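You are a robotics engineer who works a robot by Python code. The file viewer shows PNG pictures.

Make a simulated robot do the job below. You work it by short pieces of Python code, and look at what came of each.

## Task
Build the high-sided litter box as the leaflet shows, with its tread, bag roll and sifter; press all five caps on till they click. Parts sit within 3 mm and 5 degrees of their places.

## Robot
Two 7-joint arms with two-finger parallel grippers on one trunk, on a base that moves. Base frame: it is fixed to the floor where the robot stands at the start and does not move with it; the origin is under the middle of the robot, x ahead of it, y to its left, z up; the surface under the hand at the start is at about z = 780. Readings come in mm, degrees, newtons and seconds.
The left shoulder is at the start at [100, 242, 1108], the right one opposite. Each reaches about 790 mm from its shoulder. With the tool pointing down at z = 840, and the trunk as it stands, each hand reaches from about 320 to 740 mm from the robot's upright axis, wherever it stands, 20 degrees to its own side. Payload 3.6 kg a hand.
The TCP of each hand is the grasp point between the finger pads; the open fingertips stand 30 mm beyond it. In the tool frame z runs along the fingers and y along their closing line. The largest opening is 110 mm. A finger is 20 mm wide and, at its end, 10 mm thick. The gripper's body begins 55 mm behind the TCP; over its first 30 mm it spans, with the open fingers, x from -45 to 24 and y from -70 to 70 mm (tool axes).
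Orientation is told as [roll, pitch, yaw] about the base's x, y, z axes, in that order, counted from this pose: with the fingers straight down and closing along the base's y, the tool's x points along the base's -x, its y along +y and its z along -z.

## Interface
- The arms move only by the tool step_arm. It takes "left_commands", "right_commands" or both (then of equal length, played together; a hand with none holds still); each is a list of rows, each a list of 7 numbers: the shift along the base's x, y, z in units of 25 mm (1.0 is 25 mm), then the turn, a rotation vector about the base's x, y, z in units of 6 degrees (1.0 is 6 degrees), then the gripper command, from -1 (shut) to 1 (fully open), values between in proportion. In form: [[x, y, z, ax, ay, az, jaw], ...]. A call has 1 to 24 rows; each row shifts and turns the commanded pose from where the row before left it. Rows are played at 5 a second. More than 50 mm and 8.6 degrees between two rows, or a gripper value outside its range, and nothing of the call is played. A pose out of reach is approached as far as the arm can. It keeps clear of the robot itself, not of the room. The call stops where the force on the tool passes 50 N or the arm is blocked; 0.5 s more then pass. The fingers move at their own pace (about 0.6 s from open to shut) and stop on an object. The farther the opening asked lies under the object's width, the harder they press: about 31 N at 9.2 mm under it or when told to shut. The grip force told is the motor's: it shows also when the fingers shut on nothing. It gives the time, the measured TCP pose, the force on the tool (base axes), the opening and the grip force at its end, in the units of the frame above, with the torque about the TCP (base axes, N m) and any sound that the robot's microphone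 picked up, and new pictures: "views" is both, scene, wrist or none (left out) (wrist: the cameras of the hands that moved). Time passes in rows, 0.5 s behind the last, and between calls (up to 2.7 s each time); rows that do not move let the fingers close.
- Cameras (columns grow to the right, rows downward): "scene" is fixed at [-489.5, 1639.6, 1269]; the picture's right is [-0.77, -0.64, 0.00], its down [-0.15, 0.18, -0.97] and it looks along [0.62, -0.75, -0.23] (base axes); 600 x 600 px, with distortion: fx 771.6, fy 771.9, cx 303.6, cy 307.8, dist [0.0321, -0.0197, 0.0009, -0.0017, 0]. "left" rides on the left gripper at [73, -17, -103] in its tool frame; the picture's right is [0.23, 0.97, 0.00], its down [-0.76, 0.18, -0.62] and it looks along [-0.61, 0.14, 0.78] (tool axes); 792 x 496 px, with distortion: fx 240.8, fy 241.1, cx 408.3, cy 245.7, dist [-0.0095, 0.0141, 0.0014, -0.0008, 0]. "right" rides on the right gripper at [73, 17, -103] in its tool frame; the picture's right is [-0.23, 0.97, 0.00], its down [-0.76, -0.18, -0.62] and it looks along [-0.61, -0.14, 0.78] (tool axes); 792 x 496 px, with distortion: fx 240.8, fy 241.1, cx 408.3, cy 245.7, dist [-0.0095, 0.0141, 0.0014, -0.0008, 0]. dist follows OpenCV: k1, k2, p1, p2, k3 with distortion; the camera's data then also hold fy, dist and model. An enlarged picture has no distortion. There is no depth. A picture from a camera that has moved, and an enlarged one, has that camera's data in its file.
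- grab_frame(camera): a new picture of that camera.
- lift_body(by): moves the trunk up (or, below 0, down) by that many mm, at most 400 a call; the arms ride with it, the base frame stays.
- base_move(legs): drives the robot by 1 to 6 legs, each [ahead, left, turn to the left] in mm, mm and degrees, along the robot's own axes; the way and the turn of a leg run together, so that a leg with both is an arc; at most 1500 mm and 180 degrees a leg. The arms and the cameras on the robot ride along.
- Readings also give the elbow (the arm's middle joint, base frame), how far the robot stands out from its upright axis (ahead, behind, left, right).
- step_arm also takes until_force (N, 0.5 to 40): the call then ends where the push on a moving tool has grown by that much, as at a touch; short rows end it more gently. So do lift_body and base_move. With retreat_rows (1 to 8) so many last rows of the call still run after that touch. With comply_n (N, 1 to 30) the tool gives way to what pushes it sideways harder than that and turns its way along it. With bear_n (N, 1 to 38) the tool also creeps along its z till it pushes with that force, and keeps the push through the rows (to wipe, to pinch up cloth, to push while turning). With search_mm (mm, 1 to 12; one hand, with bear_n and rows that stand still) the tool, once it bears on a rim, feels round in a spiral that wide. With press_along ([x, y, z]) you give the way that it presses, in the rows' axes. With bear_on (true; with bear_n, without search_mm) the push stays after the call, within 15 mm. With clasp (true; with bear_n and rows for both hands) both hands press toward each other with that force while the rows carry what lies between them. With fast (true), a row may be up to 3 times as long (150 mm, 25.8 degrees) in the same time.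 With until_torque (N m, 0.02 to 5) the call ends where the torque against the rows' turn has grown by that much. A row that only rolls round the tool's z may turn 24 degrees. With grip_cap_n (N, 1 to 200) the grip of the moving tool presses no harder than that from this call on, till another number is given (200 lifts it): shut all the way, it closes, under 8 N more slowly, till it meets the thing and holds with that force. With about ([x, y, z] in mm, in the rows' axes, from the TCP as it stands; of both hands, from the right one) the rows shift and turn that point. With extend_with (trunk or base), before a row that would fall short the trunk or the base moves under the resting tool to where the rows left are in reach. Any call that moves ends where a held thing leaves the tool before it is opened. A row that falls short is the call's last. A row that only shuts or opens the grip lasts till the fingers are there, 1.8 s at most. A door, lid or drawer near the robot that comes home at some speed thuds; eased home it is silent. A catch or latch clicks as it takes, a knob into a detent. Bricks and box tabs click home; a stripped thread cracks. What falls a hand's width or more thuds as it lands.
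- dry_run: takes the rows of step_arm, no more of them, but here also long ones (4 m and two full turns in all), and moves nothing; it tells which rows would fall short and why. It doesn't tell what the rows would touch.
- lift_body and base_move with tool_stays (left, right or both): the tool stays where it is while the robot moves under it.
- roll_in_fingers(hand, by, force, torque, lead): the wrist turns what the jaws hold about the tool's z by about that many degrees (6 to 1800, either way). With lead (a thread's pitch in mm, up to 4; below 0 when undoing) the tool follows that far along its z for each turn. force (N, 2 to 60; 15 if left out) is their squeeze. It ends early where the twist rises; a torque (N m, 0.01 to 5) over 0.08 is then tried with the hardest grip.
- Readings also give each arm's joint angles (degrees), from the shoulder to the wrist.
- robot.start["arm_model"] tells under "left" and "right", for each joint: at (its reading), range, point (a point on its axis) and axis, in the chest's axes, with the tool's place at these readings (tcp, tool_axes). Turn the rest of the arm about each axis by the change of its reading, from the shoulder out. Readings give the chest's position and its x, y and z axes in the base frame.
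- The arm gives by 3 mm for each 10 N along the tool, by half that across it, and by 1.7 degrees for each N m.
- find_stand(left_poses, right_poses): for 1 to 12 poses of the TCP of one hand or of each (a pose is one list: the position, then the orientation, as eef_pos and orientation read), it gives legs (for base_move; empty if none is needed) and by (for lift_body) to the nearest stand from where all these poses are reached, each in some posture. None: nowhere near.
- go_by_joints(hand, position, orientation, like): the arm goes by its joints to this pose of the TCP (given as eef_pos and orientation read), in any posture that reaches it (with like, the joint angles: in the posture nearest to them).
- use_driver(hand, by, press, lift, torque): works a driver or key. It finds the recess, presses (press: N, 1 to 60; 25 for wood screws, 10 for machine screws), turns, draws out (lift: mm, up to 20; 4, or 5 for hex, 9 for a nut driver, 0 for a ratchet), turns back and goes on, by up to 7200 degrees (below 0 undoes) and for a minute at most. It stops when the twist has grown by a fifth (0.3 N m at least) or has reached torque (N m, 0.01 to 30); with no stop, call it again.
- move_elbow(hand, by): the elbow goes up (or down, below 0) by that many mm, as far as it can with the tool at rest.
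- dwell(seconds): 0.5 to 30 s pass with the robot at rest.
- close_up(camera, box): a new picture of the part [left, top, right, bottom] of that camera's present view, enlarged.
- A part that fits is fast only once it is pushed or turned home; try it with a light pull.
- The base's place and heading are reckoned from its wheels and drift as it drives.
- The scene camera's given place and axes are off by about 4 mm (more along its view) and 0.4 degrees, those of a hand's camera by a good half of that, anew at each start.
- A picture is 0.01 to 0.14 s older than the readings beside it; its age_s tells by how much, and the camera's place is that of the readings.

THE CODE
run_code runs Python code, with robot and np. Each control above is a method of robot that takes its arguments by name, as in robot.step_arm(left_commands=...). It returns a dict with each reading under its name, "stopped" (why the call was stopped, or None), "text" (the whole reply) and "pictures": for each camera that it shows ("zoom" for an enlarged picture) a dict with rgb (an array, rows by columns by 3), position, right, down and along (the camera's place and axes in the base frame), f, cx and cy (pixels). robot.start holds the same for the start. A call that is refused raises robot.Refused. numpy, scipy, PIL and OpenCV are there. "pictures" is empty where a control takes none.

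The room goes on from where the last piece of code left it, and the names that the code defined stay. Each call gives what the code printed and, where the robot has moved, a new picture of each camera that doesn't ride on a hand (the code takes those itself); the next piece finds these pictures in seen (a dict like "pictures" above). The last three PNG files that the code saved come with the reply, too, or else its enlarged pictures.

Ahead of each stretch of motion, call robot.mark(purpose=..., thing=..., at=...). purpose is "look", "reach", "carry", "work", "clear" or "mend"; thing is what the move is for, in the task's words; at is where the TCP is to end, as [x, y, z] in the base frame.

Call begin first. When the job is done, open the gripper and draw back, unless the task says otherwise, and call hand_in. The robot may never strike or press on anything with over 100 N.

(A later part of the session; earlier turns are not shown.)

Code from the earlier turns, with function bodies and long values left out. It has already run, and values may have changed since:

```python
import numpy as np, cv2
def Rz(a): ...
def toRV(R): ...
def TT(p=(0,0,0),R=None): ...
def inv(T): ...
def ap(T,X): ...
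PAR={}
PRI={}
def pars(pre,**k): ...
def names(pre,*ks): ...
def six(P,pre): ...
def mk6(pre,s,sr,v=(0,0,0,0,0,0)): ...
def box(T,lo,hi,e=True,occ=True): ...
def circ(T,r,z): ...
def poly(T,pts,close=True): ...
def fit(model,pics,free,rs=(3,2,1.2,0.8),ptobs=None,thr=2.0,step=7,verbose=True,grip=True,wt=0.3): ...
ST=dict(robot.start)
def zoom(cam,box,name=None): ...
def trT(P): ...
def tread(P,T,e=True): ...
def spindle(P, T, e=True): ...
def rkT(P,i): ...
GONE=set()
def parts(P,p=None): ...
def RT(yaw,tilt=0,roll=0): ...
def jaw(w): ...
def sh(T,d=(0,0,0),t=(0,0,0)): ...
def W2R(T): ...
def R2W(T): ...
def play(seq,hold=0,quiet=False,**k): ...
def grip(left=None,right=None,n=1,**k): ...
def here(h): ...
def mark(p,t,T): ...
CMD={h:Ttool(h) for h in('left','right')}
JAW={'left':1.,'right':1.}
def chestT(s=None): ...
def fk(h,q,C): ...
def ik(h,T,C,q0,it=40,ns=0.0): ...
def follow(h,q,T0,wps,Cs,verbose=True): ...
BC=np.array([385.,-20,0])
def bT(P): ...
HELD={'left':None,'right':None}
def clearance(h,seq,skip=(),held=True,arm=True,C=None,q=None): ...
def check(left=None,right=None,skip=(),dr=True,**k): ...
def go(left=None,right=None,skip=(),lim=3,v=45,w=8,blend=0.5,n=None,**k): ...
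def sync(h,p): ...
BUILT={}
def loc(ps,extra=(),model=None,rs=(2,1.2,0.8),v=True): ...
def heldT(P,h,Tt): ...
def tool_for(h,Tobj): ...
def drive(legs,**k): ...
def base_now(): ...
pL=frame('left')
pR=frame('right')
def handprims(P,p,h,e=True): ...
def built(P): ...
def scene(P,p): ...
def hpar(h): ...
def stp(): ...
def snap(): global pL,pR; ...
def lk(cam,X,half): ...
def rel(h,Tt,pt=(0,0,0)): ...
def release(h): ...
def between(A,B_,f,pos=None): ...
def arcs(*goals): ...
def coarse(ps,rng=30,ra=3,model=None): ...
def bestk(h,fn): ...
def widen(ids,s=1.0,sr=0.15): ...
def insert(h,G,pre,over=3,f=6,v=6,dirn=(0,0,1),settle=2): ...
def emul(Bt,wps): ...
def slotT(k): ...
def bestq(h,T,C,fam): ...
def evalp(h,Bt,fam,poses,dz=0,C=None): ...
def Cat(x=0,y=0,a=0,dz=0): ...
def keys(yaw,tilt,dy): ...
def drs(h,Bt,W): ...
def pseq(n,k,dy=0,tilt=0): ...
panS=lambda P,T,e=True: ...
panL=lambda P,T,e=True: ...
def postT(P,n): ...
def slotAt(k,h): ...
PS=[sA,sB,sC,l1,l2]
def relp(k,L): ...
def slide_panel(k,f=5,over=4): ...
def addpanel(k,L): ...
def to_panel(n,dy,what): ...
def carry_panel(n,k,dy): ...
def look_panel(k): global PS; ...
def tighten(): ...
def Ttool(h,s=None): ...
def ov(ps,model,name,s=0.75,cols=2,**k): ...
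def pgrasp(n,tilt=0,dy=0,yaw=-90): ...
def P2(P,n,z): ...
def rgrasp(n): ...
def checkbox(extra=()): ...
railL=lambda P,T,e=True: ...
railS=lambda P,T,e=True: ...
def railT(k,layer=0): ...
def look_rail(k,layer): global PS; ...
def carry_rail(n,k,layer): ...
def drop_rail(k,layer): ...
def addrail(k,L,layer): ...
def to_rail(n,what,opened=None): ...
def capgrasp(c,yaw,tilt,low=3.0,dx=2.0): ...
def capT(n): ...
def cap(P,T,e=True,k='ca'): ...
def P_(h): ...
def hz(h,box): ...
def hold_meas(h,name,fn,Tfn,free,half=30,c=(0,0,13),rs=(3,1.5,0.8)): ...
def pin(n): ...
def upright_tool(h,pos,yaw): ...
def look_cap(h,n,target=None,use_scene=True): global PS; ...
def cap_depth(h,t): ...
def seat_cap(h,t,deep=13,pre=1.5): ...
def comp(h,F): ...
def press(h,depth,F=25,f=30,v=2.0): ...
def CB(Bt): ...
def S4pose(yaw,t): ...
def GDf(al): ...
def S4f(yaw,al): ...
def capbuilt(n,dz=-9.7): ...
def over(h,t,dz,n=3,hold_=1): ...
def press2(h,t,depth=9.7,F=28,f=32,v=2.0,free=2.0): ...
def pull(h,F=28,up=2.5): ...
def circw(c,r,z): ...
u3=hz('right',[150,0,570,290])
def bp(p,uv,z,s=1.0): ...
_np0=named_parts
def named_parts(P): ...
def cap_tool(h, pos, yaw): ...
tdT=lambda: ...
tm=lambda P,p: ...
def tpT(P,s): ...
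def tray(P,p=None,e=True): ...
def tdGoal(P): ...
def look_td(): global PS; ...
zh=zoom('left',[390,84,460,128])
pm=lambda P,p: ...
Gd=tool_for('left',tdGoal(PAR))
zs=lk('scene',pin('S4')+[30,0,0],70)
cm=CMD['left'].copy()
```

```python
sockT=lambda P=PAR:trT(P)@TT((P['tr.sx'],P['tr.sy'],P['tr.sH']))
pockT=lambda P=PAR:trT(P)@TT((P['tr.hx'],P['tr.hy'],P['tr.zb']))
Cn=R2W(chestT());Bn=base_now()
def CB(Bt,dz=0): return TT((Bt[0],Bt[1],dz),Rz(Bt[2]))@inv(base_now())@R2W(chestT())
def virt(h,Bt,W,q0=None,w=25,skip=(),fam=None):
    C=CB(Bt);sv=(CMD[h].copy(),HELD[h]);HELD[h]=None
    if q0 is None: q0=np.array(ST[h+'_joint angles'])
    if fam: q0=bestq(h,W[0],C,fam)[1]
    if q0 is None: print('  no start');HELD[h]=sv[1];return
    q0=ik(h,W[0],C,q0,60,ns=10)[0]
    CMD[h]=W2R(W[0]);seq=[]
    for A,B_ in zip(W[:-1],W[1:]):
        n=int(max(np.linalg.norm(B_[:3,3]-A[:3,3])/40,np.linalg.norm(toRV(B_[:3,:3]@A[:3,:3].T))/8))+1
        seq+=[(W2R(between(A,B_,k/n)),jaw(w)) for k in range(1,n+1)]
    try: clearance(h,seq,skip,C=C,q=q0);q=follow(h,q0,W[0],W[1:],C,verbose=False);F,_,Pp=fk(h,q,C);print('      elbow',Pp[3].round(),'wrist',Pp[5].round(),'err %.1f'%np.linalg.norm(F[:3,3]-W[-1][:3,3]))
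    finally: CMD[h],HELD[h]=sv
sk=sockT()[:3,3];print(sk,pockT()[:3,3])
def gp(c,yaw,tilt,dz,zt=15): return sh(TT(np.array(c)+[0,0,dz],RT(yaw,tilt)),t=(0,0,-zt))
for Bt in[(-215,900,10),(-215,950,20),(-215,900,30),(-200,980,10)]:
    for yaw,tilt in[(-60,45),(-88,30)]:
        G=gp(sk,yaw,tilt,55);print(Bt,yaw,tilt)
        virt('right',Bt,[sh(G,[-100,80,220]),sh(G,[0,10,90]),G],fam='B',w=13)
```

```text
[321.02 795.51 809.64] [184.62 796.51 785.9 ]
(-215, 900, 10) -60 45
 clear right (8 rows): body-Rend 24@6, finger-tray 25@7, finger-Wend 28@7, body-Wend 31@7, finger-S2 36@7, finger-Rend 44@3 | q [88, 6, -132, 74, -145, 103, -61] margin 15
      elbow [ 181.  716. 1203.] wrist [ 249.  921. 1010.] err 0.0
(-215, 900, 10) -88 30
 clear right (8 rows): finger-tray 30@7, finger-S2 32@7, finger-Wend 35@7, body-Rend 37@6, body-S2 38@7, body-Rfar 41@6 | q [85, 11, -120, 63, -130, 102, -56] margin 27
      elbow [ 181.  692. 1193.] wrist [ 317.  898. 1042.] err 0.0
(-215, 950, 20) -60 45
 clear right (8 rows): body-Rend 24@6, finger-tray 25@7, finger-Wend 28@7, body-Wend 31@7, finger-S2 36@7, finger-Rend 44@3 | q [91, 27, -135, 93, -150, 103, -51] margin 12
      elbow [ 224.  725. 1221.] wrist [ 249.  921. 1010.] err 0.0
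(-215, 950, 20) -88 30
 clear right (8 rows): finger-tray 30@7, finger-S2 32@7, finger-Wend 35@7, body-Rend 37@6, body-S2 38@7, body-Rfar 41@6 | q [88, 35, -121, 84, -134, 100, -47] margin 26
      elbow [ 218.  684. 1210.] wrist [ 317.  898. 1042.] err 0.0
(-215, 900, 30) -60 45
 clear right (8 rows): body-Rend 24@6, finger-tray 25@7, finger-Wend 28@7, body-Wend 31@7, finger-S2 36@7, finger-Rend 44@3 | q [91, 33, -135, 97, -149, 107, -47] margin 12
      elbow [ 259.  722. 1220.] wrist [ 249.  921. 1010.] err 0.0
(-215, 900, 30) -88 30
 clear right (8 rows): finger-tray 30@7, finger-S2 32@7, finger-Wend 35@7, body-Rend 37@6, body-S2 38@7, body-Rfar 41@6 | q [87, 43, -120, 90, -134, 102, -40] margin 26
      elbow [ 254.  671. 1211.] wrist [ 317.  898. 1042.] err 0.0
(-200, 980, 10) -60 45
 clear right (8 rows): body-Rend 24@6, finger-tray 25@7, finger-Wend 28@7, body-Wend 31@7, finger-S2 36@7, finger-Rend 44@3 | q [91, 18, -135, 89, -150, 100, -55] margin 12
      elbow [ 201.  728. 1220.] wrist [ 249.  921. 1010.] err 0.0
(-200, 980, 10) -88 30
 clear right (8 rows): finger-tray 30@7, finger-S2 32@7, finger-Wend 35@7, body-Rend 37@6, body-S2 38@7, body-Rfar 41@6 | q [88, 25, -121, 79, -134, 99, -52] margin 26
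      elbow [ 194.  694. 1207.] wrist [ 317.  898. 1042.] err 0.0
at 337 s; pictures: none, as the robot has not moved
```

```python
snap()
pars('bar',x=(430,8),y=(28,8),a=(1.1,1),l=(136,8),w=(7,3),z=(799,3))
def barm(P,p=None): return [box(P2(P,'bar',0),(-P['bar.l']/2,-P['bar.w']/2,P['zb']),(P['bar.l']/2,P['bar.w']/2,P['bar.z']))]
b1=hz('right',[380,80,580,206]);b2=hz('right',[100,0,792,433])
widen([pR['pid']]);fit(scene,[b2,pR],names(pR['pid']),rs=(4,3,2,1.2));sync('right',pR)
fit(barm,[b1,u3],['bar.x','bar.y','bar.l'],rs=(5,3,2))
fit(barm,[b1,u3],['bar.x','bar.y','bar.l','bar.a','bar.w','bar.z'],rs=(2,1.2,0.8))
ov([b1,u3],barm,'a.png',0.75)
```

```text
k168.x 0.05(0.22), k168.y 0.02(0.53), k168.z -0.73(0.27), k168.rx -0.05(0.05), k168.ry -0.25(0.10), k168.rz 0.16(0.04)
  med|res| mm: ['0.40/258/271', '0.42/318/332']
  bar.x 428.14(0.84), bar.y 23.98(0.08), bar.l 138.74(1.67)
  med|res| mm: ['0.21/155/155', '1.53/31/58']
  bar.x 427.01(0.85), bar.y 24.35(0.11), bar.l 139.14(1.67), bar.a 0.90(0.16), bar.w 7.52(0.16), bar.z 793.73(0.92)
  med|res| mm: ['0.14/148/149', '0.23/56/58']
at 337 s; pictures: a.png
```

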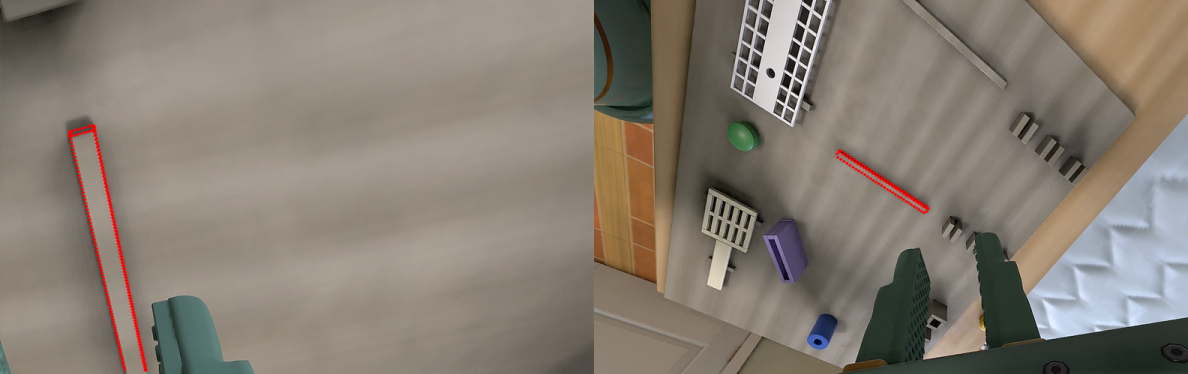

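```python
release('left');BUILT['TD']=lambda P:tread(P,tdGoal(P))
mark('clear','tread',sh(here('left'),[0,0,60]))
grip(left=92,n=2)
L0=here('left');PL=base_now()@TT((440,250,1150),RT(-49,0))
WL=[(sh(L0,[0,0,25]),92),(sh(L0,[20,-15,130]),80),(sh(L0,[-10,-10,235]),60),(PL,50)]
GBar=TT((476,PAR['bar.y']+0.9,786.8+3.5+30),RT(1,0)@Rz(180))
WR=[(sh(GBar,[0,0,40]),32),(sh(GBar,[0,0,5]),32)]
seq,d,ok=check(left=WL,skip=('TD',));seq2,d2,ok2=check(right=WR,skip=('supp',),v=25)
print(d,ok,d2,ok2,PL[:3,3])
if d>0 and ok and ok2:
    r=play(seq)
    mark('mend','parts board',GBar)
    r=play(seq2)
```

```text
t 337.5 stop None
 L pos [197.4, 422.0, 884.0] ori [0.1, 0.1, 2.7] F [-0.5, 1.1, 0.0] M [-0.02, -0.02, -0.02] open 92.1 grip 0.1 elbow [-79, 378, 1138]
  left joints allow a turn about the tool's z of: [200.0, -140.0]
 clear left (10 rows): body-C4 4@0, body-Rnear 10@0, body-S4 12@0, arm-C4 26@0, body-Wnear 27@0, finger-tray 41@0 | q [108, 53, -91, 109, 140, -118, 47] margin 24
 clear right (6 rows): finger-board 8@5, finger-table 16@5 | q [73, 54, -106, 98, -130, 69, 80] margin 34
4.226376909168659 True 8.5 True [  89.74  418.13 1150.  ]
t 339.9 stop None
 L pos [43.2, 418.7, 1149.7] ori [0.3, -0.2, 2.6] F [0.6, 0.4, -0.1] M [-0.01, -0.01, -0.02] open 50.9 grip 0.0 elbow [-240, 421, 1287]
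  left joints allow a turn about the tool's z of: [250.0, -150.0]
t 341.5 stop None
 R pos [453.7, 48.6, 823.9] ori [0.0, -0.1, -175.6] F [-0.2, -0.1, 0.9] M [0.01, 0.0, -0.02] open 31.3 grip 0.0 elbow [482, -193, 1171]
  right joints allow a turn about the tool's z of: [100.0, -260.0]
at 341 s; pictures: scene
```

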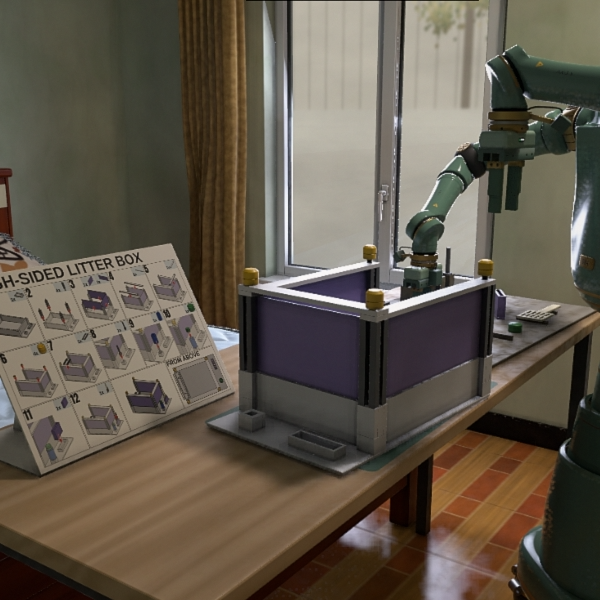

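```python
snap();b3=hz('right',[250,20,650,270]);z1=lk('left',tdGoal(PAR)[:3,3],110)
ov([b3],barm,'a.png',0.75);ov([z1,pL],scene,'b.png',0.7)
```

```text
at 341 s; pictures: a.png, b.png
```

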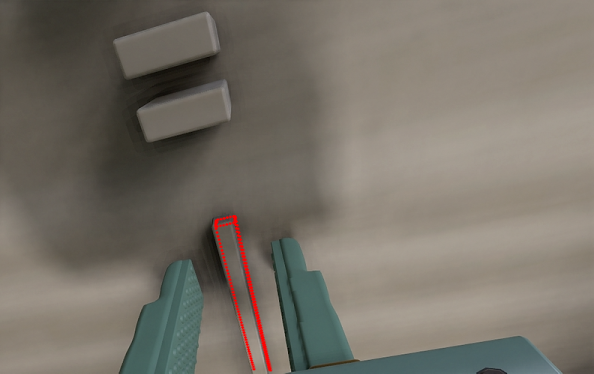

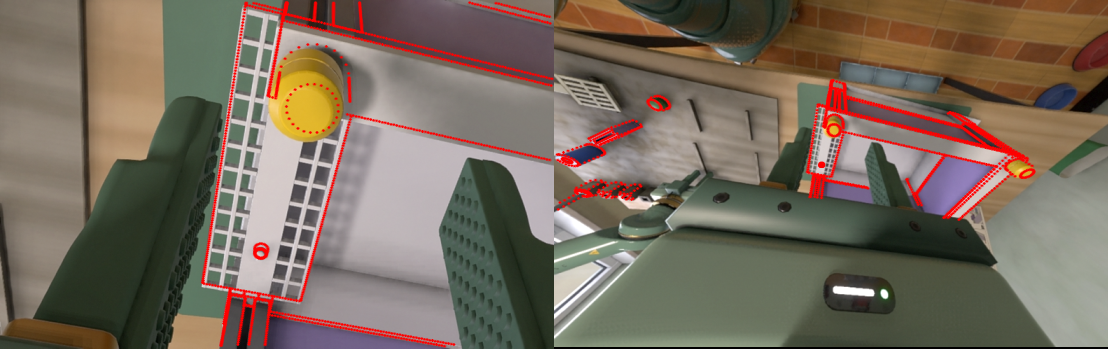

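```python
zf=hz('left',[560,0,792,145]);zf2=hz('left',[560,80,792,225]);ov([zf,zf2],None,'b.png',0.7)
T0=sh(here('right'),[0,0,-4]);M=inv(bT(PAR));T1=M@T0;print(T0[:3,3],T1[:3,3])
mark('mend','parts board',T1)
r=play({'right':[(W2R(T0),jaw(26))]*2+[(W2R(T0),-1.)]*3});JAW['right']=-1.
if 4<ST['right_opening']<11:
    r=play({'right':[(W2R(between(T0,T1,k/10)),-1.) for k in range(1,11)]},until_force=30)
    print(r['text'][:0])
```

```text
[476.    25.25 821.3 ] [449.71  62.6  821.3 ]
t 342.8 stop None
 R pos [454.0, 48.4, 821.3] ori [-0.3, 0.4, -175.6] F [0.3, 2.9, -0.2] M [-0.01, 0.02, 0.0] open 7.8 grip 30.6 elbow [480, -196, 1168]
  right joints allow a turn about the tool's z of: [100.0, -260.0]
t 345.2 stop None
 R pos [425.8, 82.7, 820.7] ori [0.2, 0.1, -172.9] F [4.3, -4.1, -0.6] M [-0.03, 0.13, -0.21] open 7.8 grip 30.9 elbow [476, -159, 1164]
  right joints allow a turn about the tool's z of: [120.0, -270.0]
at 345 s; pictures: scene, b.png
```

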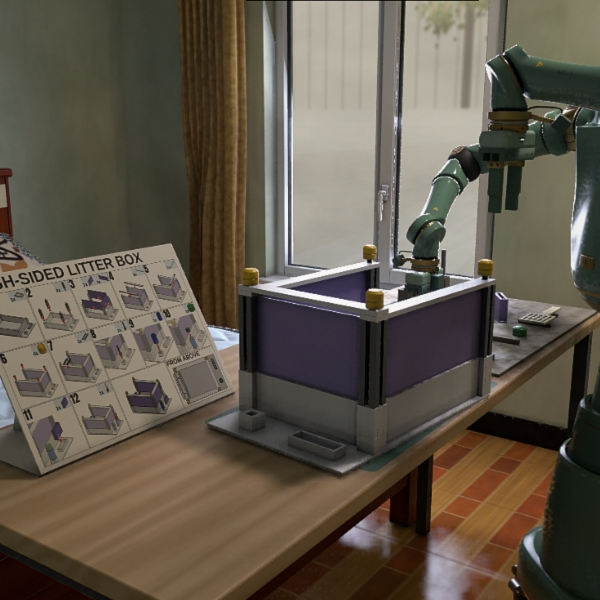

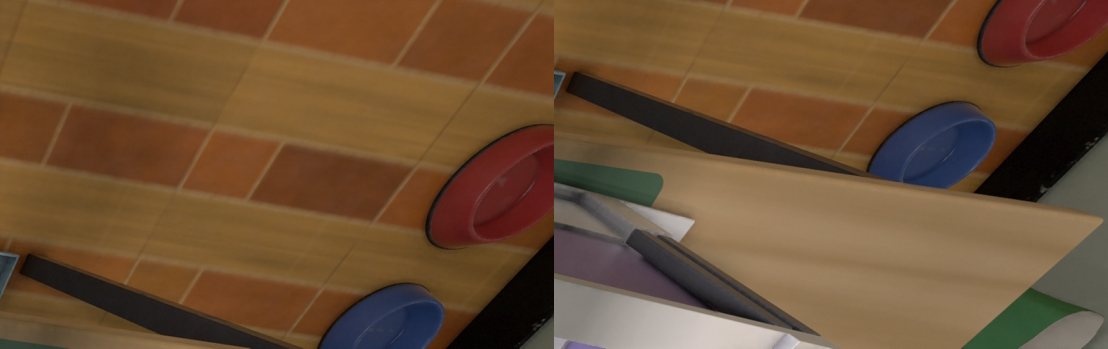

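```python
print('bowls',bp(zf2,(1000-554,55),0,0.7).round(),bp(zf2,(880-554,165),0,0.7).round(),'leg',bp(zf2,(575-554,85),0,0.7).round())
def move_parts(M):
    a=np.degrees(np.arctan2(M[1,0],M[0,0]))
    for n in('ro','ho','gc','rk','bar','si'):
        if n+'.x' not in PAR: continue
        q=ap(M,(PAR[n+'.x'],PAR[n+'.y'],0));PAR[n+'.x'],PAR[n+'.y']=q[:2]
        PRI[n+'.x']=(q[0],3);PRI[n+'.y']=(q[1],3)
        if n+'.a' in PAR: PAR[n+'.a']+=a;PRI[n+'.a']=(PAR[n+'.a'],1.5)
    B_=M@bT(PAR);c=ap(B_,BC)-BC;PAR['bd.x'],PAR['bd.y']=c[:2];PAR['bd.a']=np.degrees(np.arctan2(B_[1,0],B_[0,0]))
BT_old=bT(PAR).copy();move_parts(M)
snap();y1=hz('left',[0,80,330,287]);y2=hz('left',[330,60,700,292]);widen([pL['pid']])
fit(lambda P,p:tray(P,p)+built(P),[y2],names(pL['pid']),rs=(3,2,1.2))
pars('dm',x=(0,5),y=(0,5),a=(0,2))
def dmT(P): return TT((450+P['dm.x'],62+P['dm.y'],0),Rz(P['dm.a']))@TT((-450,-62,0))
def mvd(P,p):
    out=[]
    for m in parts(P,p):
        m=dict(m)
        if 'T' in m: m['T']=dmT(P)@m['T']
        out.append(m)
    return out
print(parts(PAR)[0].keys(),[m.keys() for m in parts(PAR) if m['k'] not in('box','cyl')][:1])
ys=lk('scene',(330,-120,810),150)
ov([y1,ys],scene,'a.png',0.75)
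```

```text
bowls [-135. 1891.    0.] [  79. 1856.    0.] leg [  84. 1140.    0.]
  k175.x 2.44(0.18), k175.y 2.06(0.24), k175.z 0.29(0.29), k175.rx 0.02(0.05), k175.ry -0.05(0.04), k175.rz 0.25(0.03)
  med|res| mm: ['0.25/1252/1340']
dict_keys(['k', 'T', 'r', 'z0', 'z1', 'e', 'occ', 'c']) [dict_keys(['k', 'T', 'r', 'z', 'e', 'occ'])]
at 345 s; pictures: a.png
```

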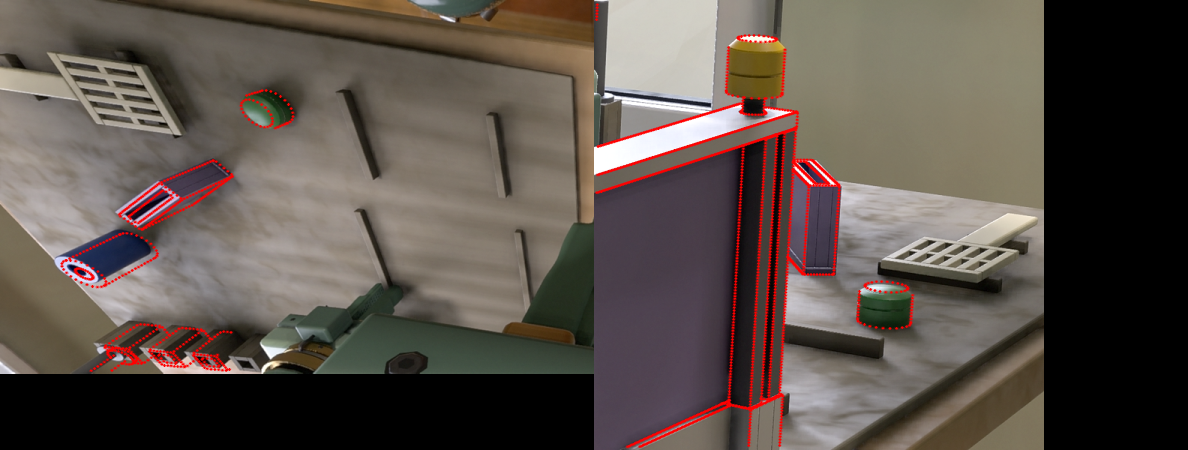

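```python
mv=lambda P,p:mvd(P,p)+tray(P,p)+built(P)
fit(mv,[y1,ys],['dm.x','dm.y','dm.a'],rs=(8,5,3,2))
move_parts(dmT(PAR));pars('dm',x=(0,5),y=(0,5),a=(0,2))
print({k:round(PAR[k],1) for k in('bd.x','bd.y','bd.a','rk.x','rk.y','rk.a','ro.x','ro.y','ho.x','ho.y','ho.a','gc.x','gc.y')})
ov([y1,ys],scene,'a.png',0.75)
MB=bT(PAR)@inv(BT_old)
```

```text
dm.x 1.87(0.20), dm.y -4.25(0.24), dm.a -1.17(0.03)
  med|res| mm: ['0.54/351/423', '0.23/950/958']
{'bd.x': np.float64(0.2), 'bd.y': np.float64(-2.9), 'bd.a': np.float64(-1.2), 'rk.x': np.float64(591.3), 'rk.y': np.float64(-82.9), 'rk.a': np.float64(3.7), 'ro.x': np.float64(442.9), 'ro.y': np.float64(-238.6), 'ho.x': np.float64(333.8), 'ho.y': np.float64(-115.0), 'ho.a': np.float64(-52.6), 'gc.x': np.float64(229.2), 'gc.y': np.float64(-1.8)}
at 345 s; pictures: a.png
```

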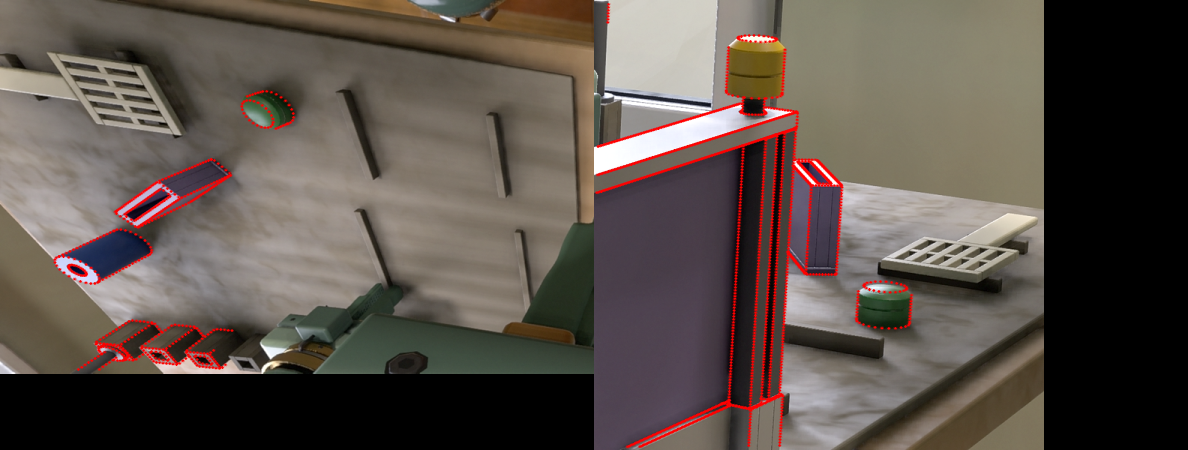

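```python
def named_parts(P):
    d=_np0(P);zb=P['zb']
    d['supp']=[box(MB,(525,0,zb),(650,48,825)),box(MB,(525,165,zb),(650,212,825)),box(MB,(352,18,zb),(503,38,803)),box(MB,(352,192,zb),(503,214,803))]
    return d
spT=lambda P=PAR:rkT(P,4)@TT((0,0,P['rk.z']))
GS=gp(spT()[:3,3],PAR['rk.a']-90,30,48,zt=15);PSs=sh(GS,t=(0,0,-75));print(GS[:3,3],PSs[:3,3])
T0=here('right')
mark('clear','parts board',sh(T0,[0,0,60]))
grip(right=30,n=2)
W=[(sh(T0,[0,0,50]),32),(between(T0,PSs,0.6,pos=(530,-100,965)),36),(PSs,36)]
follow('right',np.array(ST['right_joint angles']),here('right'),[w[0] for w in W]+[GS],R2W(chestT()))
mark('reach','spindle',GS)
r=go(right=W,skip=())
```

```text
[ 604.86 -295.    893.55] [ 602.47 -257.58  958.5 ]
t 346.9 stop None
 R pos [426.1, 83.0, 820.2] ori [0.2, 0.0, -173.0] F [0.5, -0.2, 0.1] M [0.01, 0.02, -0.01] open 29.8 grip 0.0 elbow [478, -158, 1160]
  right joints allow a turn about the tool's z of: [120.0, -270.0]
  wp 0 [  80   50 -108  103 -129   76   81] minmargin 34 err 0.0 elbow [ 498 -190 1194] low 1174
  wp 1 [  92   72 -108  107 -129  109   -9] minmargin 35 err 0.0 elbow [ 487 -305 1244] low 1201
  wp 2 [  90   88 -110  101 -147  111  -65] minmargin 17 err 0.1 elbow [ 449 -379 1246] low 1245
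  wp 3 [  72   86 -105   94 -140   94  -57] minmargin 19 err 0.1 elbow [ 450 -376 1234] low 1234
 clear right (15 rows): finger-supp 4@0, finger-board 15@0, finger-table 23@0, finger-sp 35@14 | q [94, 88, -114, 101, -146, 111, -64] margin 18
t 351.0 stop None
 R pos [596.1, -227.3, 960.0] ori [-0.1, -29.7, -83.1] F [-0.2, 0.1, 0.1] M [0.02, -0.01, 0.0] open 35.8 grip 0.1 elbow [447, -358, 1250]
  right joints allow a turn about the tool's z of: [230.0, -100.0]
at 351 s; pictures: scene
```

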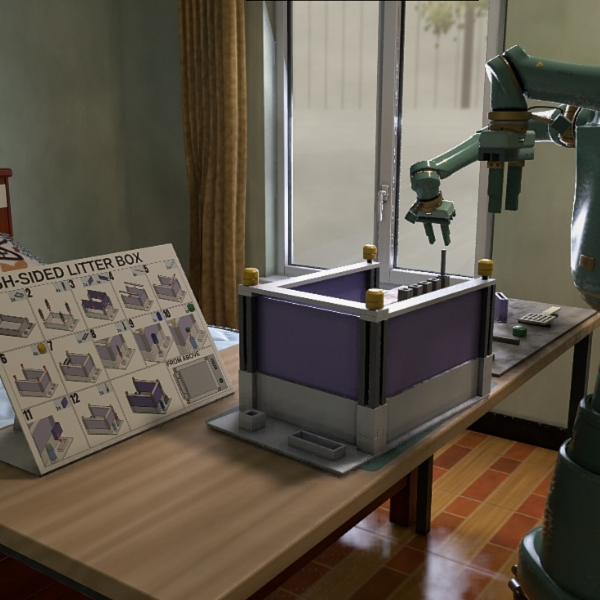

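```python
snap();s1=hz('right',[100,0,700,375]);s2=lk('right',spT()[:3,3]+[0,0,30],60);widen([pR['pid']])
ov([s1,s2],scene,'b.png',0.7)
loc([s1,s2],model=scene,rs=(4,3,2,1.2))
ov([s1,s2],scene,'a.png',0.7)
```

```text
k177.x -2.94(0.28), k177.y -1.25(0.18), k177.z -0.71(0.32), k177.rx 0.07(0.09), k177.ry -0.09(0.12), k177.rz -0.02(0.06)
  med|res| mm: ['0.18/265/268', '0.13/225/225']
at 351 s; pictures: b.png, a.png
```

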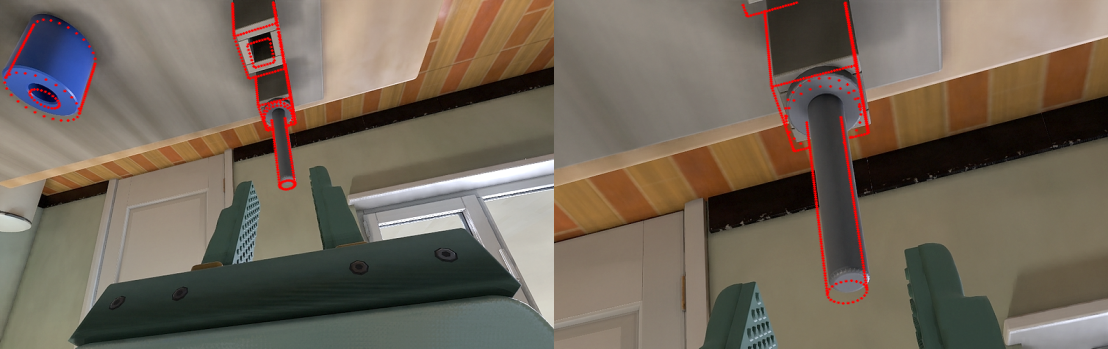

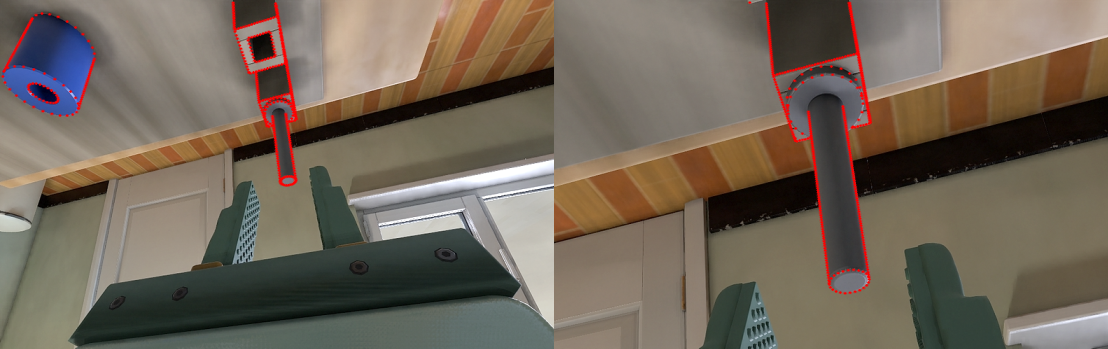

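```python
r=go(right=[(sh(GS,t=(0,0,-25)),34),(GS,32)],skip=(),lim=2,v=22)
```

```text
clear right (5 rows): finger-sp 10@4, finger-rack 30@4, body-sp 41@4 | q [79, 86, -112, 94, -140, 93, -57] margin 19
t 352.6 stop None
 R pos [600.1, -261.3, 892.4] ori [-0.2, -30.2, -83.2] F [0.2, -0.6, 0.2] M [0.04, -0.03, 0.02] open 31.7 grip 0.1 elbow [456, -342, 1244]
  right joints allow a turn about the tool's z of: [230.0, -120.0]
at 353 s; pictures: scene
```

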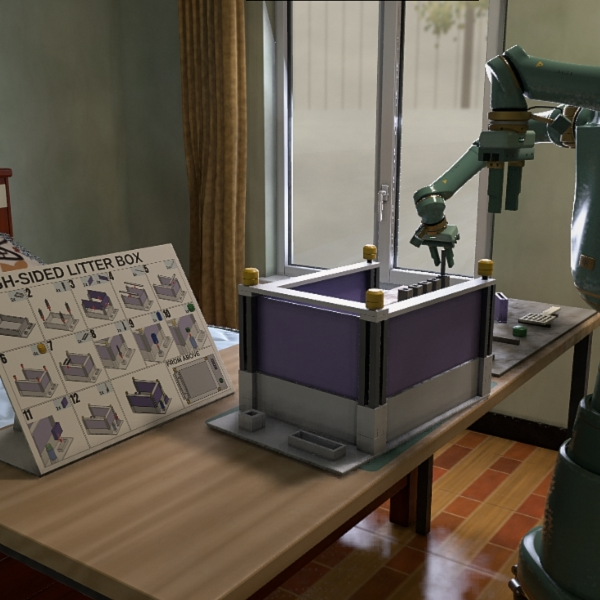

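```python
snap();s1=hz('right',[100,0,700,375]);s2=lk('right',spT()[:3,3]+[0,0,35],50);widen([pR['pid']])
loc([s1,s2],model=scene,rs=(3,2,1.2))
pars('spo',x=(0,1),y=(0,1),z=(0,0.3),rx=(0,0.7),ry=(0,0.7),rz=(0,0.01))
spT2=lambda P=PAR:spT(P)@six(P,'spo')
GONE.add('sp');spm=lambda P,p:scene(P,p)+spindle(P,spT2(P))
for k in('sp.r','sp.cr','sp.ct'):PRI[k]=(PAR[k],0.6)
PRI['sp.top']=(PAR['sp.top'],1.5)
fit(spm,[s1,s2],names(pR['pid'])+['spo.x','spo.y','spo.rx','spo.ry','sp.r','sp.cr','sp.ct','sp.top'],rs=(1,0.7));sync('right',pR)
ov([s1,s2],spm,'a.png',0.7);print('rod in tool',ap(inv(here('right'))@spT2(),(0,0,48)))
```

```text
k179.x -2.00(0.29), k179.y -0.42(0.10), k179.z 1.66(0.49), k179.rx 0.09(0.11), k179.ry -0.04(0.15), k179.rz -0.10(0.11)
  med|res| mm: ['0.29/184/253', '0.28/191/232']
  k179.x -0.98(0.42), k179.y -0.87(0.18), k179.z -0.25(0.66), k179.rx 0.00(0.12), k179.ry -0.02(0.15), k179.rz 0.05(0.12), spo.x -0.63(0.17), spo.y 0.32(0.60), spo.rx 0.14(0.65), spo.ry -0.16(0.22), sp.r 6.53(0.08), sp.cr 13.97(0.25), sp.ct 3.84(0.49), sp.top 912.28(0.53)
  med|res| mm: ['0.14/194/310', '0.09/208/276']
rod in tool [-5.53  0.4  14.66]
at 353 s; pictures: a.png
```

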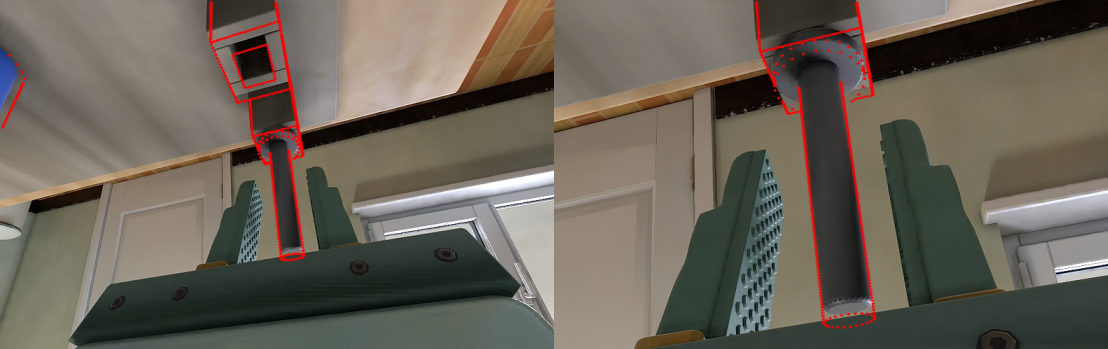

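```python
pars('spo',x=(0,1),y=(0,1),z=(0,0.3),rx=(0,0.7),ry=(0,0.7),rz=(0,0.01))
pars('sp',r=(6.3,0.5),cr=(13.6,0.5),ct=(4,0.5),top=(911,1))
k_=pR['pid'];PRI[k_+'.x']=(-4,2);PAR[k_+'.x']=-5;PAR[k_+'.z']=0
fit(spm,[s1,s2],names(k_),rs=(3,2,1.2))
fit(spm,[s1,s2],names(k_)+['spo.x','spo.y','spo.rx','spo.ry','sp.r','sp.cr','sp.ct','sp.top'],rs=(1,0.7));sync('right',pR)
ov([s1,s2],spm,'a.png',0.7);print('rod in tool',ap(inv(here('right'))@spT2(),(0,0,48)))
```

```text
k179.x -4.48(0.13), k179.y -0.53(0.08), k179.z 0.39(0.27), k179.rx 0.10(0.08), k179.ry -0.01(0.13), k179.rz -0.03(0.07)
  med|res| mm: ['0.13/302/303', '0.12/271/271']
  k179.x -4.44(0.13), k179.y -0.77(0.17), k179.z 0.53(0.33), k179.rx 0.01(0.11), k179.ry -0.03(0.13), k179.rz 0.06(0.10), spo.x -0.11(0.15), spo.y 0.44(0.40), spo.rx -0.04(0.60), spo.ry -0.07(0.20), sp.r 6.34(0.07), sp.cr 13.80(0.19), sp.ct 4.01(0.37), sp.top 910.63(0.35)
  med|res| mm: ['0.09/299/304', '0.09/271/271']
rod in tool [-1.85  0.88 13.75]
at 353 s; pictures: a.png
```

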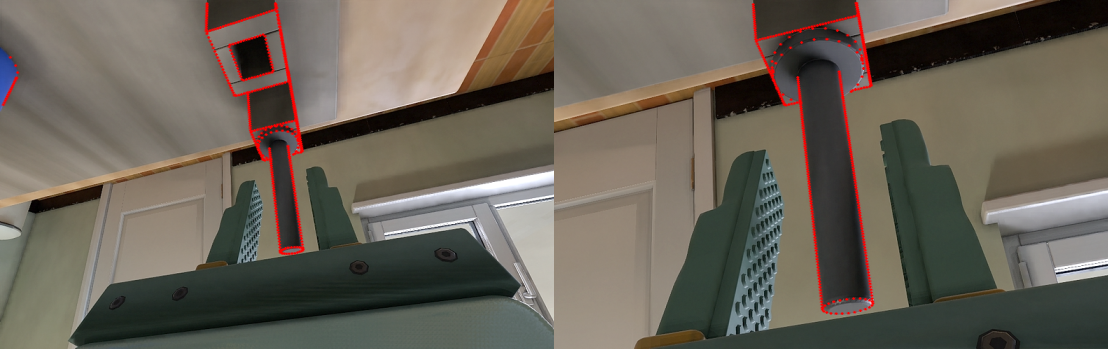

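```python
T0=sh(here('right'),t=(0,0.7,0))
r=play({'right':[(W2R(T0),jaw(22))]+[(W2R(T0),-1.)]*3});JAW['right']=-1.
X=inv(here('right'))@spT2();X[1,3]=X[1,3]-ap(X,(0,0,48))[1]
pars('te',w=(14.3,0.5),l=(22,5))
def spindle2(P,T,e=True):
    w=P['te.w']/2;return spindle(P,T,e)+[box(T,(-w,-w,-P['te.l']),(w,w,0),e)]
HELD['right']=('sp',spindle2,X);mk6('hright',1.5,1.5);PRI['hright.rz']=(0,3)
mark('carry','spindle',sh(sockT(),[0,8,60]))
r=play({'right':[(W2R(sh(T0,[0,0,d])),-1.) for d in(5,13,23,35,50,70)]},until_force=10)
```

```text
t 354.1 stop None
 R pos [600.5, -261.1, 892.4] ori [0.0, -30.0, -83.3] F [-0.9, -0.5, 0.5] M [-0.03, -0.02, -0.02] open 11.9 grip 31.2 elbow [454, -345, 1245]
  right joints allow a turn about the tool's z of: [230.0, -120.0]
t 357.3 stop None
 R pos [602.3, -259.6, 962.5] ori [0.0, -29.9, -83.3] F [0.2, 0.0, 0.8] M [-0.03, 0.04, 0.0] open 11.9 grip 30.8 elbow [433, -381, 1244]
  right joints allow a turn about the tool's z of: [240.0, -100.0]
at 357 s; pictures: scene
```

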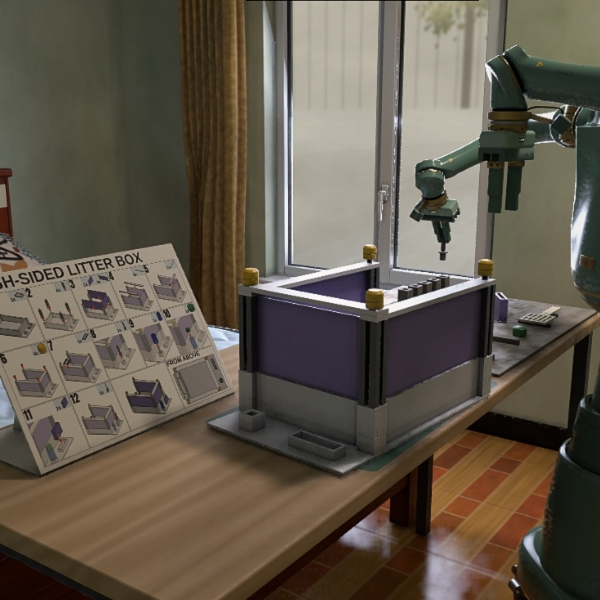

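```python
snap();Tsp=heldT(PAR,'right',here('right'));s3=lk('right',Tsp[:3,3]+[0,0,-3],28);s4=lk('right',Tsp[:3,3]+[0,0,30],55);s5=lk('scene',Tsp[:3,3]+[0,0,10],50)
ov([s3,s4],scene,'a.png',0.75);ov([s3,s5],None,'b.png',0.7)
```

```text
at 357 s; pictures: a.png, b.png
```

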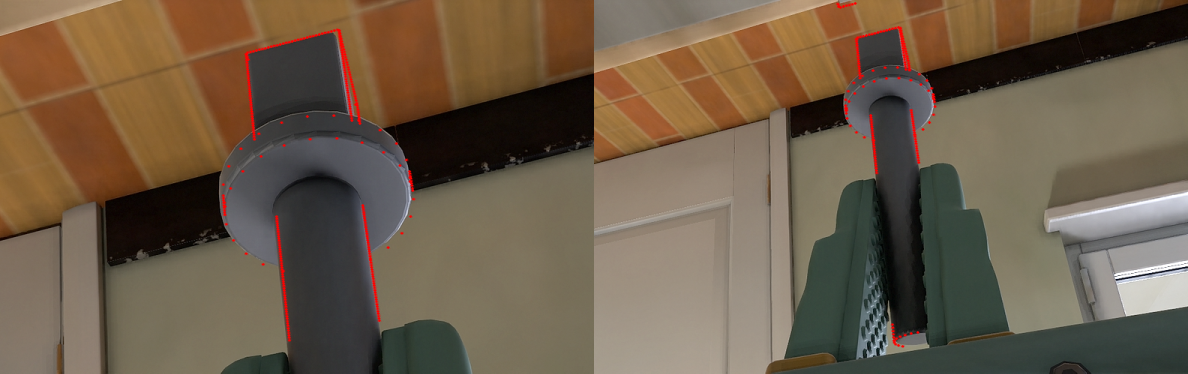

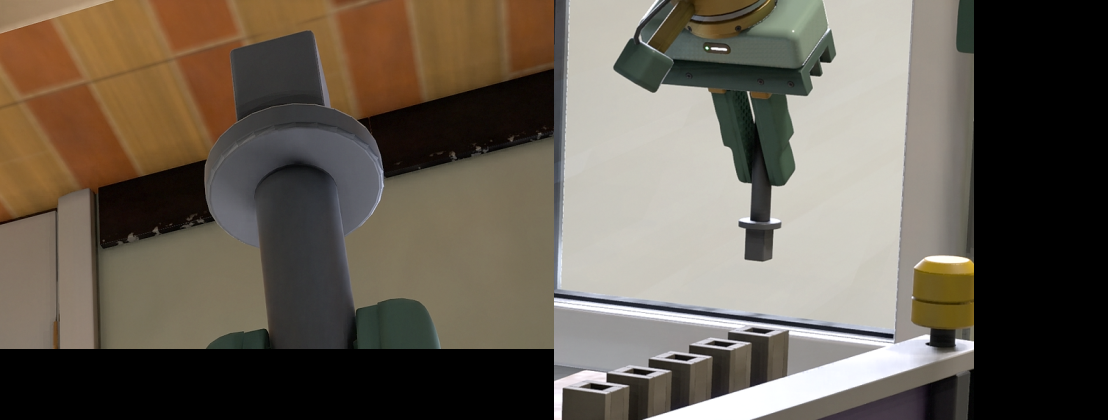

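```python
widen([pR['pid']]);k_=pR['pid']
hm=lambda P,p:handprims(P,p,'right')
fit(hm,[s3,s4],hpar('right')+['te.w','te.l','sp.cr'],rs=(1.2,0.8,0.5),step=5)
ov([s3,s4],scene,'a.png',0.75)
print(base_now()[:3,3],ST['stands out'])
T2=(-215,900,15)
Gs=tool_for('right',sockT());print(Gs)
B_=base_now();B2=TT((T2[0],T2[1],0),Rz(T2[2]))
print(inv(B2)@Gs)
```

```text
hright.x 0.09(0.71), hright.y -0.24(0.27), hright.z -0.40(0.86), hright.rx 0.20(0.44), hright.ry 0.85(0.73), hright.rz 0.60(0.60), te.w 13.62(0.15), te.l 20.79(0.47), sp.cr 13.88(0.13)
  med|res| mm: ['0.04/249/249', '0.08/140/146']
[-19.66 -75.97   0.  ] [498.0, 301.0, 539.0, 647.0]
[[  0.     1.    -0.01 321.46]
 [  0.86  -0.01  -0.51 803.69]
 [ -0.51  -0.01  -0.86 868.32]
 [  0.     0.     0.     1.  ]]
[[   0.23    0.96   -0.14  493.25]
 [   0.83   -0.27   -0.49 -231.87]
 [  -0.51   -0.01   -0.86  868.32]
 [   0.      0.      0.      1.  ]]
at 357 s; pictures: a.png
```

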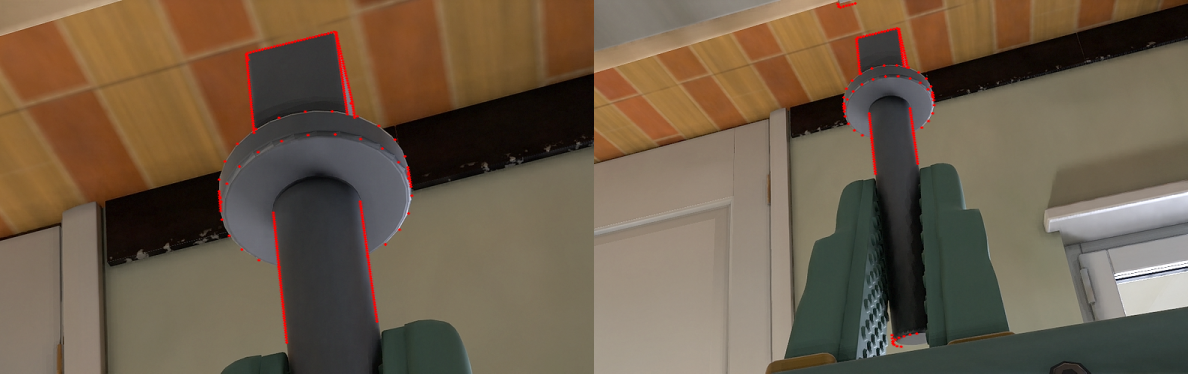

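```python
zf=hz('left',[380,50,600,188]);zg=hz('left',[150,0,470,200]);ov([zf,zg],None,'a.png',0.75)
print(zf['rgb'].shape)
```

```text
(498, 792, 3)
at 357 s; pictures: a.png
```

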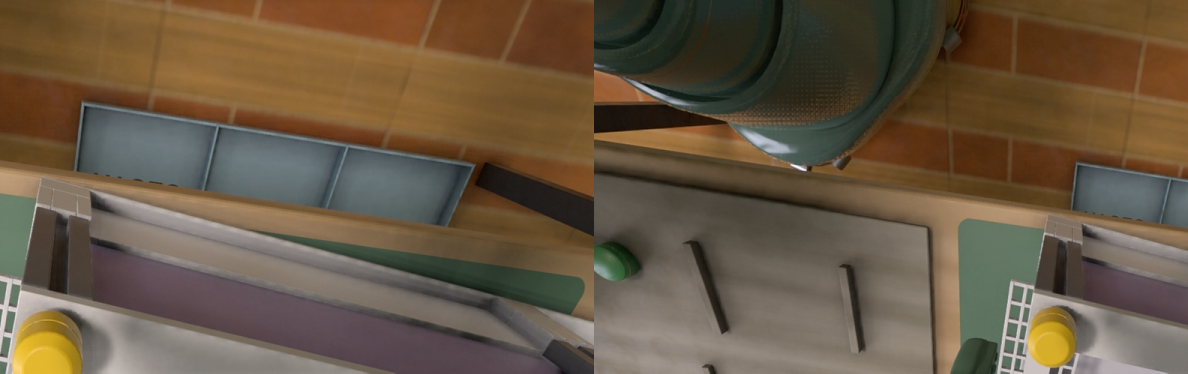

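```python
for uv,z in[((82,101),35),((475,164),35),((485,162),0),((476,184),0)]: print(bp(zf,uv,z,0.75).round())
Bi=inv(base_now())
for uv in[(808,168),(845,165),(955,45),(912,92),(745,138),(770,157),(965,10)]:
    for z in(100,200): q=ap(Bi,bp(zg,(uv[0]-594,uv[1]),z,0.75));print(uv,z,q[:2].round(),round(np.hypot(*q[:2])),end=' | ')
    print()
```

```text
[125. 435.  35.]
[  68. 1090.   35.]
[  63. 1125.    0.]
[  97. 1130.    0.]
(808, 168) 100 [ 145. -241.] 281 | (808, 168) 200 [ 166. -194.] 255 | 
(845, 165) 100 [ 188. -171.] 254 | (845, 165) 200 [ 205. -131.] 243 | 
(955, 45) 100 [187. 158.] 245 | (955, 45) 200 [204. 170.] 265 | 
(912, 92) 100 [188.  39.] 192 | (912, 92) 200 [204.  61.] 213 | 
(745, 138) 100 [  37. -301.] 304 | (745, 138) 200 [  67. -250.] 259 | 
(770, 157) 100 [  87. -289.] 302 | (770, 157) 200 [ 112. -239.] 264 | 
(965, 10) 100 [164. 206.] 264 | (965, 10) 200 [183. 214.] 281 |
at 357 s; pictures: none, as the robot has not moved
```

```python
T2=(-220,905,15);B2=TT((T2[0],T2[1],0),Rz(T2[2]))
def travel(h,Gw,Bt,pos):
    R=(inv(TT((Bt[0],Bt[1],0),Rz(Bt[2])))@Gw)[:3,:3];return base_now()@TT(pos,R)
PT_=travel('right',Gs,T2,(480,-190,1160))
T0=here('right')
mark('carry','spindle',Gs)
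W=[between(T0,PT_,0.5,pos=(580,-40,1090)),PT_]
follow('right',np.array(ST['right_joint angles']),here('right'),W,R2W(chestT()))
r=go(right=W)
r=drive(arcs((-205,220,28),T2))
snap();coarse([pL,pR],45,3.6);fit(scene,[pR,pL],stp(),rs=(3,2))
ov([pL,pR],scene,'a.png',0.7);print(base_now()[:3,3],np.degrees(np.arctan2(base_now()[1,0],base_now()[0,0])))
```

```text
wp 0 [ 119   55 -124   98 -136  129  -69] minmargin 13 err 0.2 elbow [ 498 -224 1325] low 1248
  wp 1 [ 123   18 -120   85 -117  129  -66] minmargin 23 err 0.0 elbow [ 430  -43 1390] low 1332
 clear right (14 rows): held-rack 54@0 | q [123, 18, -120, 85, -118, 130, -66] margin 13
t 360.7 stop None
 R pos [419.6, 177.7, 1159.4] ori [-0.3, -30.8, -54.0] F [-0.6, -0.1, -0.2] M [0.03, 0.0, 0.01] open 11.9 grip 31.6 elbow [424, -23, 1367]
  right joints allow a turn about the tool's z of: [260.0, -110.0]
t 366.7 stop None
 L pos [58.0, 1252.3, 1149.7] ori [0.2, 0.0, -30.8] F [0.6, 0.3, 0.6] M [-0.04, 0.0, -0.01] open 50.9 grip 0.1 elbow [-182, 1412, 1290]
 R pos [236.3, 845.2, 1158.8] ori [-0.4, -30.8, -87.5] F [-0.5, -0.7, 0.2] M [-0.01, -0.01, 0.03] open 11.9 grip 30.7 elbow [127, 677, 1366]
 base [-287.6, 880.9, 17.7] stands out [570.0, 297.0, 539.0, 398.0]
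 coarse [22.51 -3.    9.    0.  ] median 9.31
 coarse [22.99 -2.    9.   -0.2 ] median 20.82
  st9.x 68.96(0.22), st9.y 25.90(0.35), st9.a -3.27(0.04)
  med|res| mm: ['0.79/893/950', '1.34/459/504']
[-218.64  906.8     0.  ] 14.427989904420484
at 367 s; pictures: scene, a.png
```

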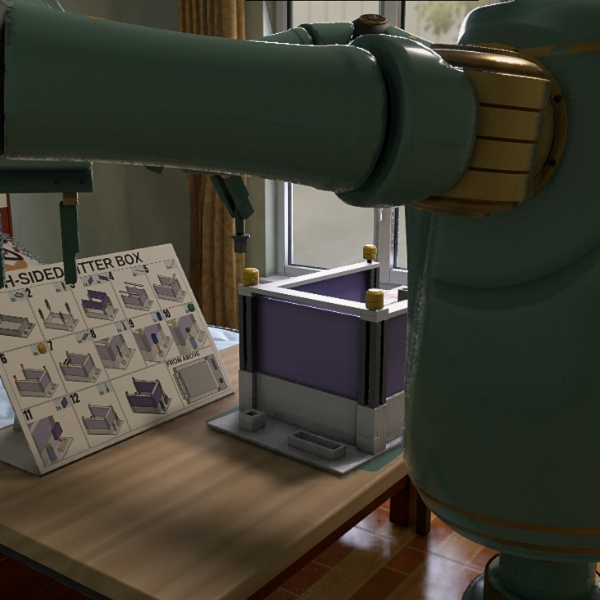

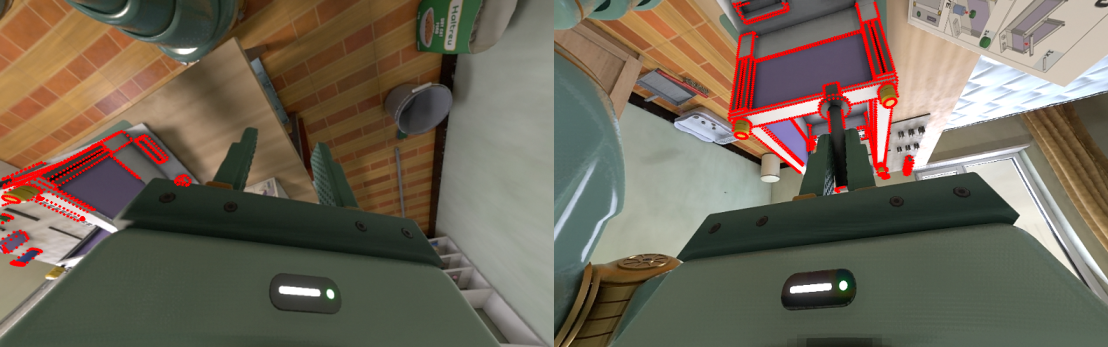

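```python
Gs=tool_for('right',sockT())
W=[sh(Gs,[0,25,190]),sh(Gs,[0,6,90]),sh(Gs,[0,0,42])]
follow('right',np.array(ST['right_joint angles']),here('right'),W+[Gs],R2W(chestT()))
seq,d,ok=check(right=W+[Gs],skip=('tray',))
r=go(right=W)
```

```text
wp 0 [ 109   19 -119   81 -124  121  -61] minmargin 27 err 0.0 elbow [ 200  682 1317] low 1317
  wp 1 [  97   21 -119   78 -128  112  -54] minmargin 28 err 0.0 elbow [ 206  677 1252] low 1252
  wp 2 [  90   20 -119   74 -130  107  -53] minmargin 28 err 0.0 elbow [ 204  682 1219] low 1219
  wp 3 [  85   17 -119   67 -130  103  -52] minmargin 28 err 0.0 elbow [ 198  693 1190] low 1190
 clear right (8 rows): held-table 9@7, finger-S2 32@6, finger-Wend 36@6, body-S2 38@7, held-Wend 39@6, body-Rend 39@5 | q [85, 17, -119, 67, -131, 103, -52] margin 28
 clear right (7 rows): held-tray 21@6, finger-S2 32@6, finger-Wend 36@6, held-Wend 37@6, body-S2 38@6, body-Rfar 38@6 | q [90, 20, -119, 74, -130, 107, -53] margin 28
t 368.5 stop None
 R pos [255.3, 806.2, 908.8] ori [-0.1, -30.7, -87.1] F [0.0, -0.4, -0.2] M [0.03, -0.03, 0.0] open 11.9 grip 31.3 elbow [145, 669, 1200]
  right joints allow a turn about the tool's z of: [240.0, -120.0]
at 369 s; pictures: scene
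```

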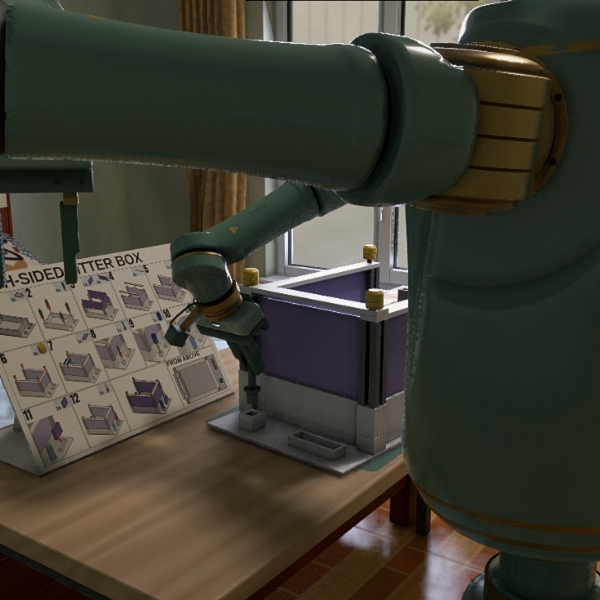

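```python
snap();sk=sockT()[:3,3];widen([pR['pid']])
a1=lk('right',sk+[0,0,8],32);a2=hz('right',[0,0,420,263]);a3=hz('right',[372,0,792,263]);a4=lk('scene',sk+[0,0,15],45)
ov([a1,a4],scene,'b.png',0.7)
fit(scene,[a2,a3],names(pR['pid']),rs=(4,3,2,1.2))
ov([a1,a2,a3,a4],scene,'a.png',0.7)
```

```text
k186.x 0.65(0.22), k186.y 0.71(0.17), k186.z -1.30(0.33), k186.rx 0.07(0.10), k186.ry 0.05(0.13), k186.rz 0.52(0.04)
  med|res| mm: ['0.33/531/597', '0.36/400/423']
at 369 s; pictures: b.png, a.png
```

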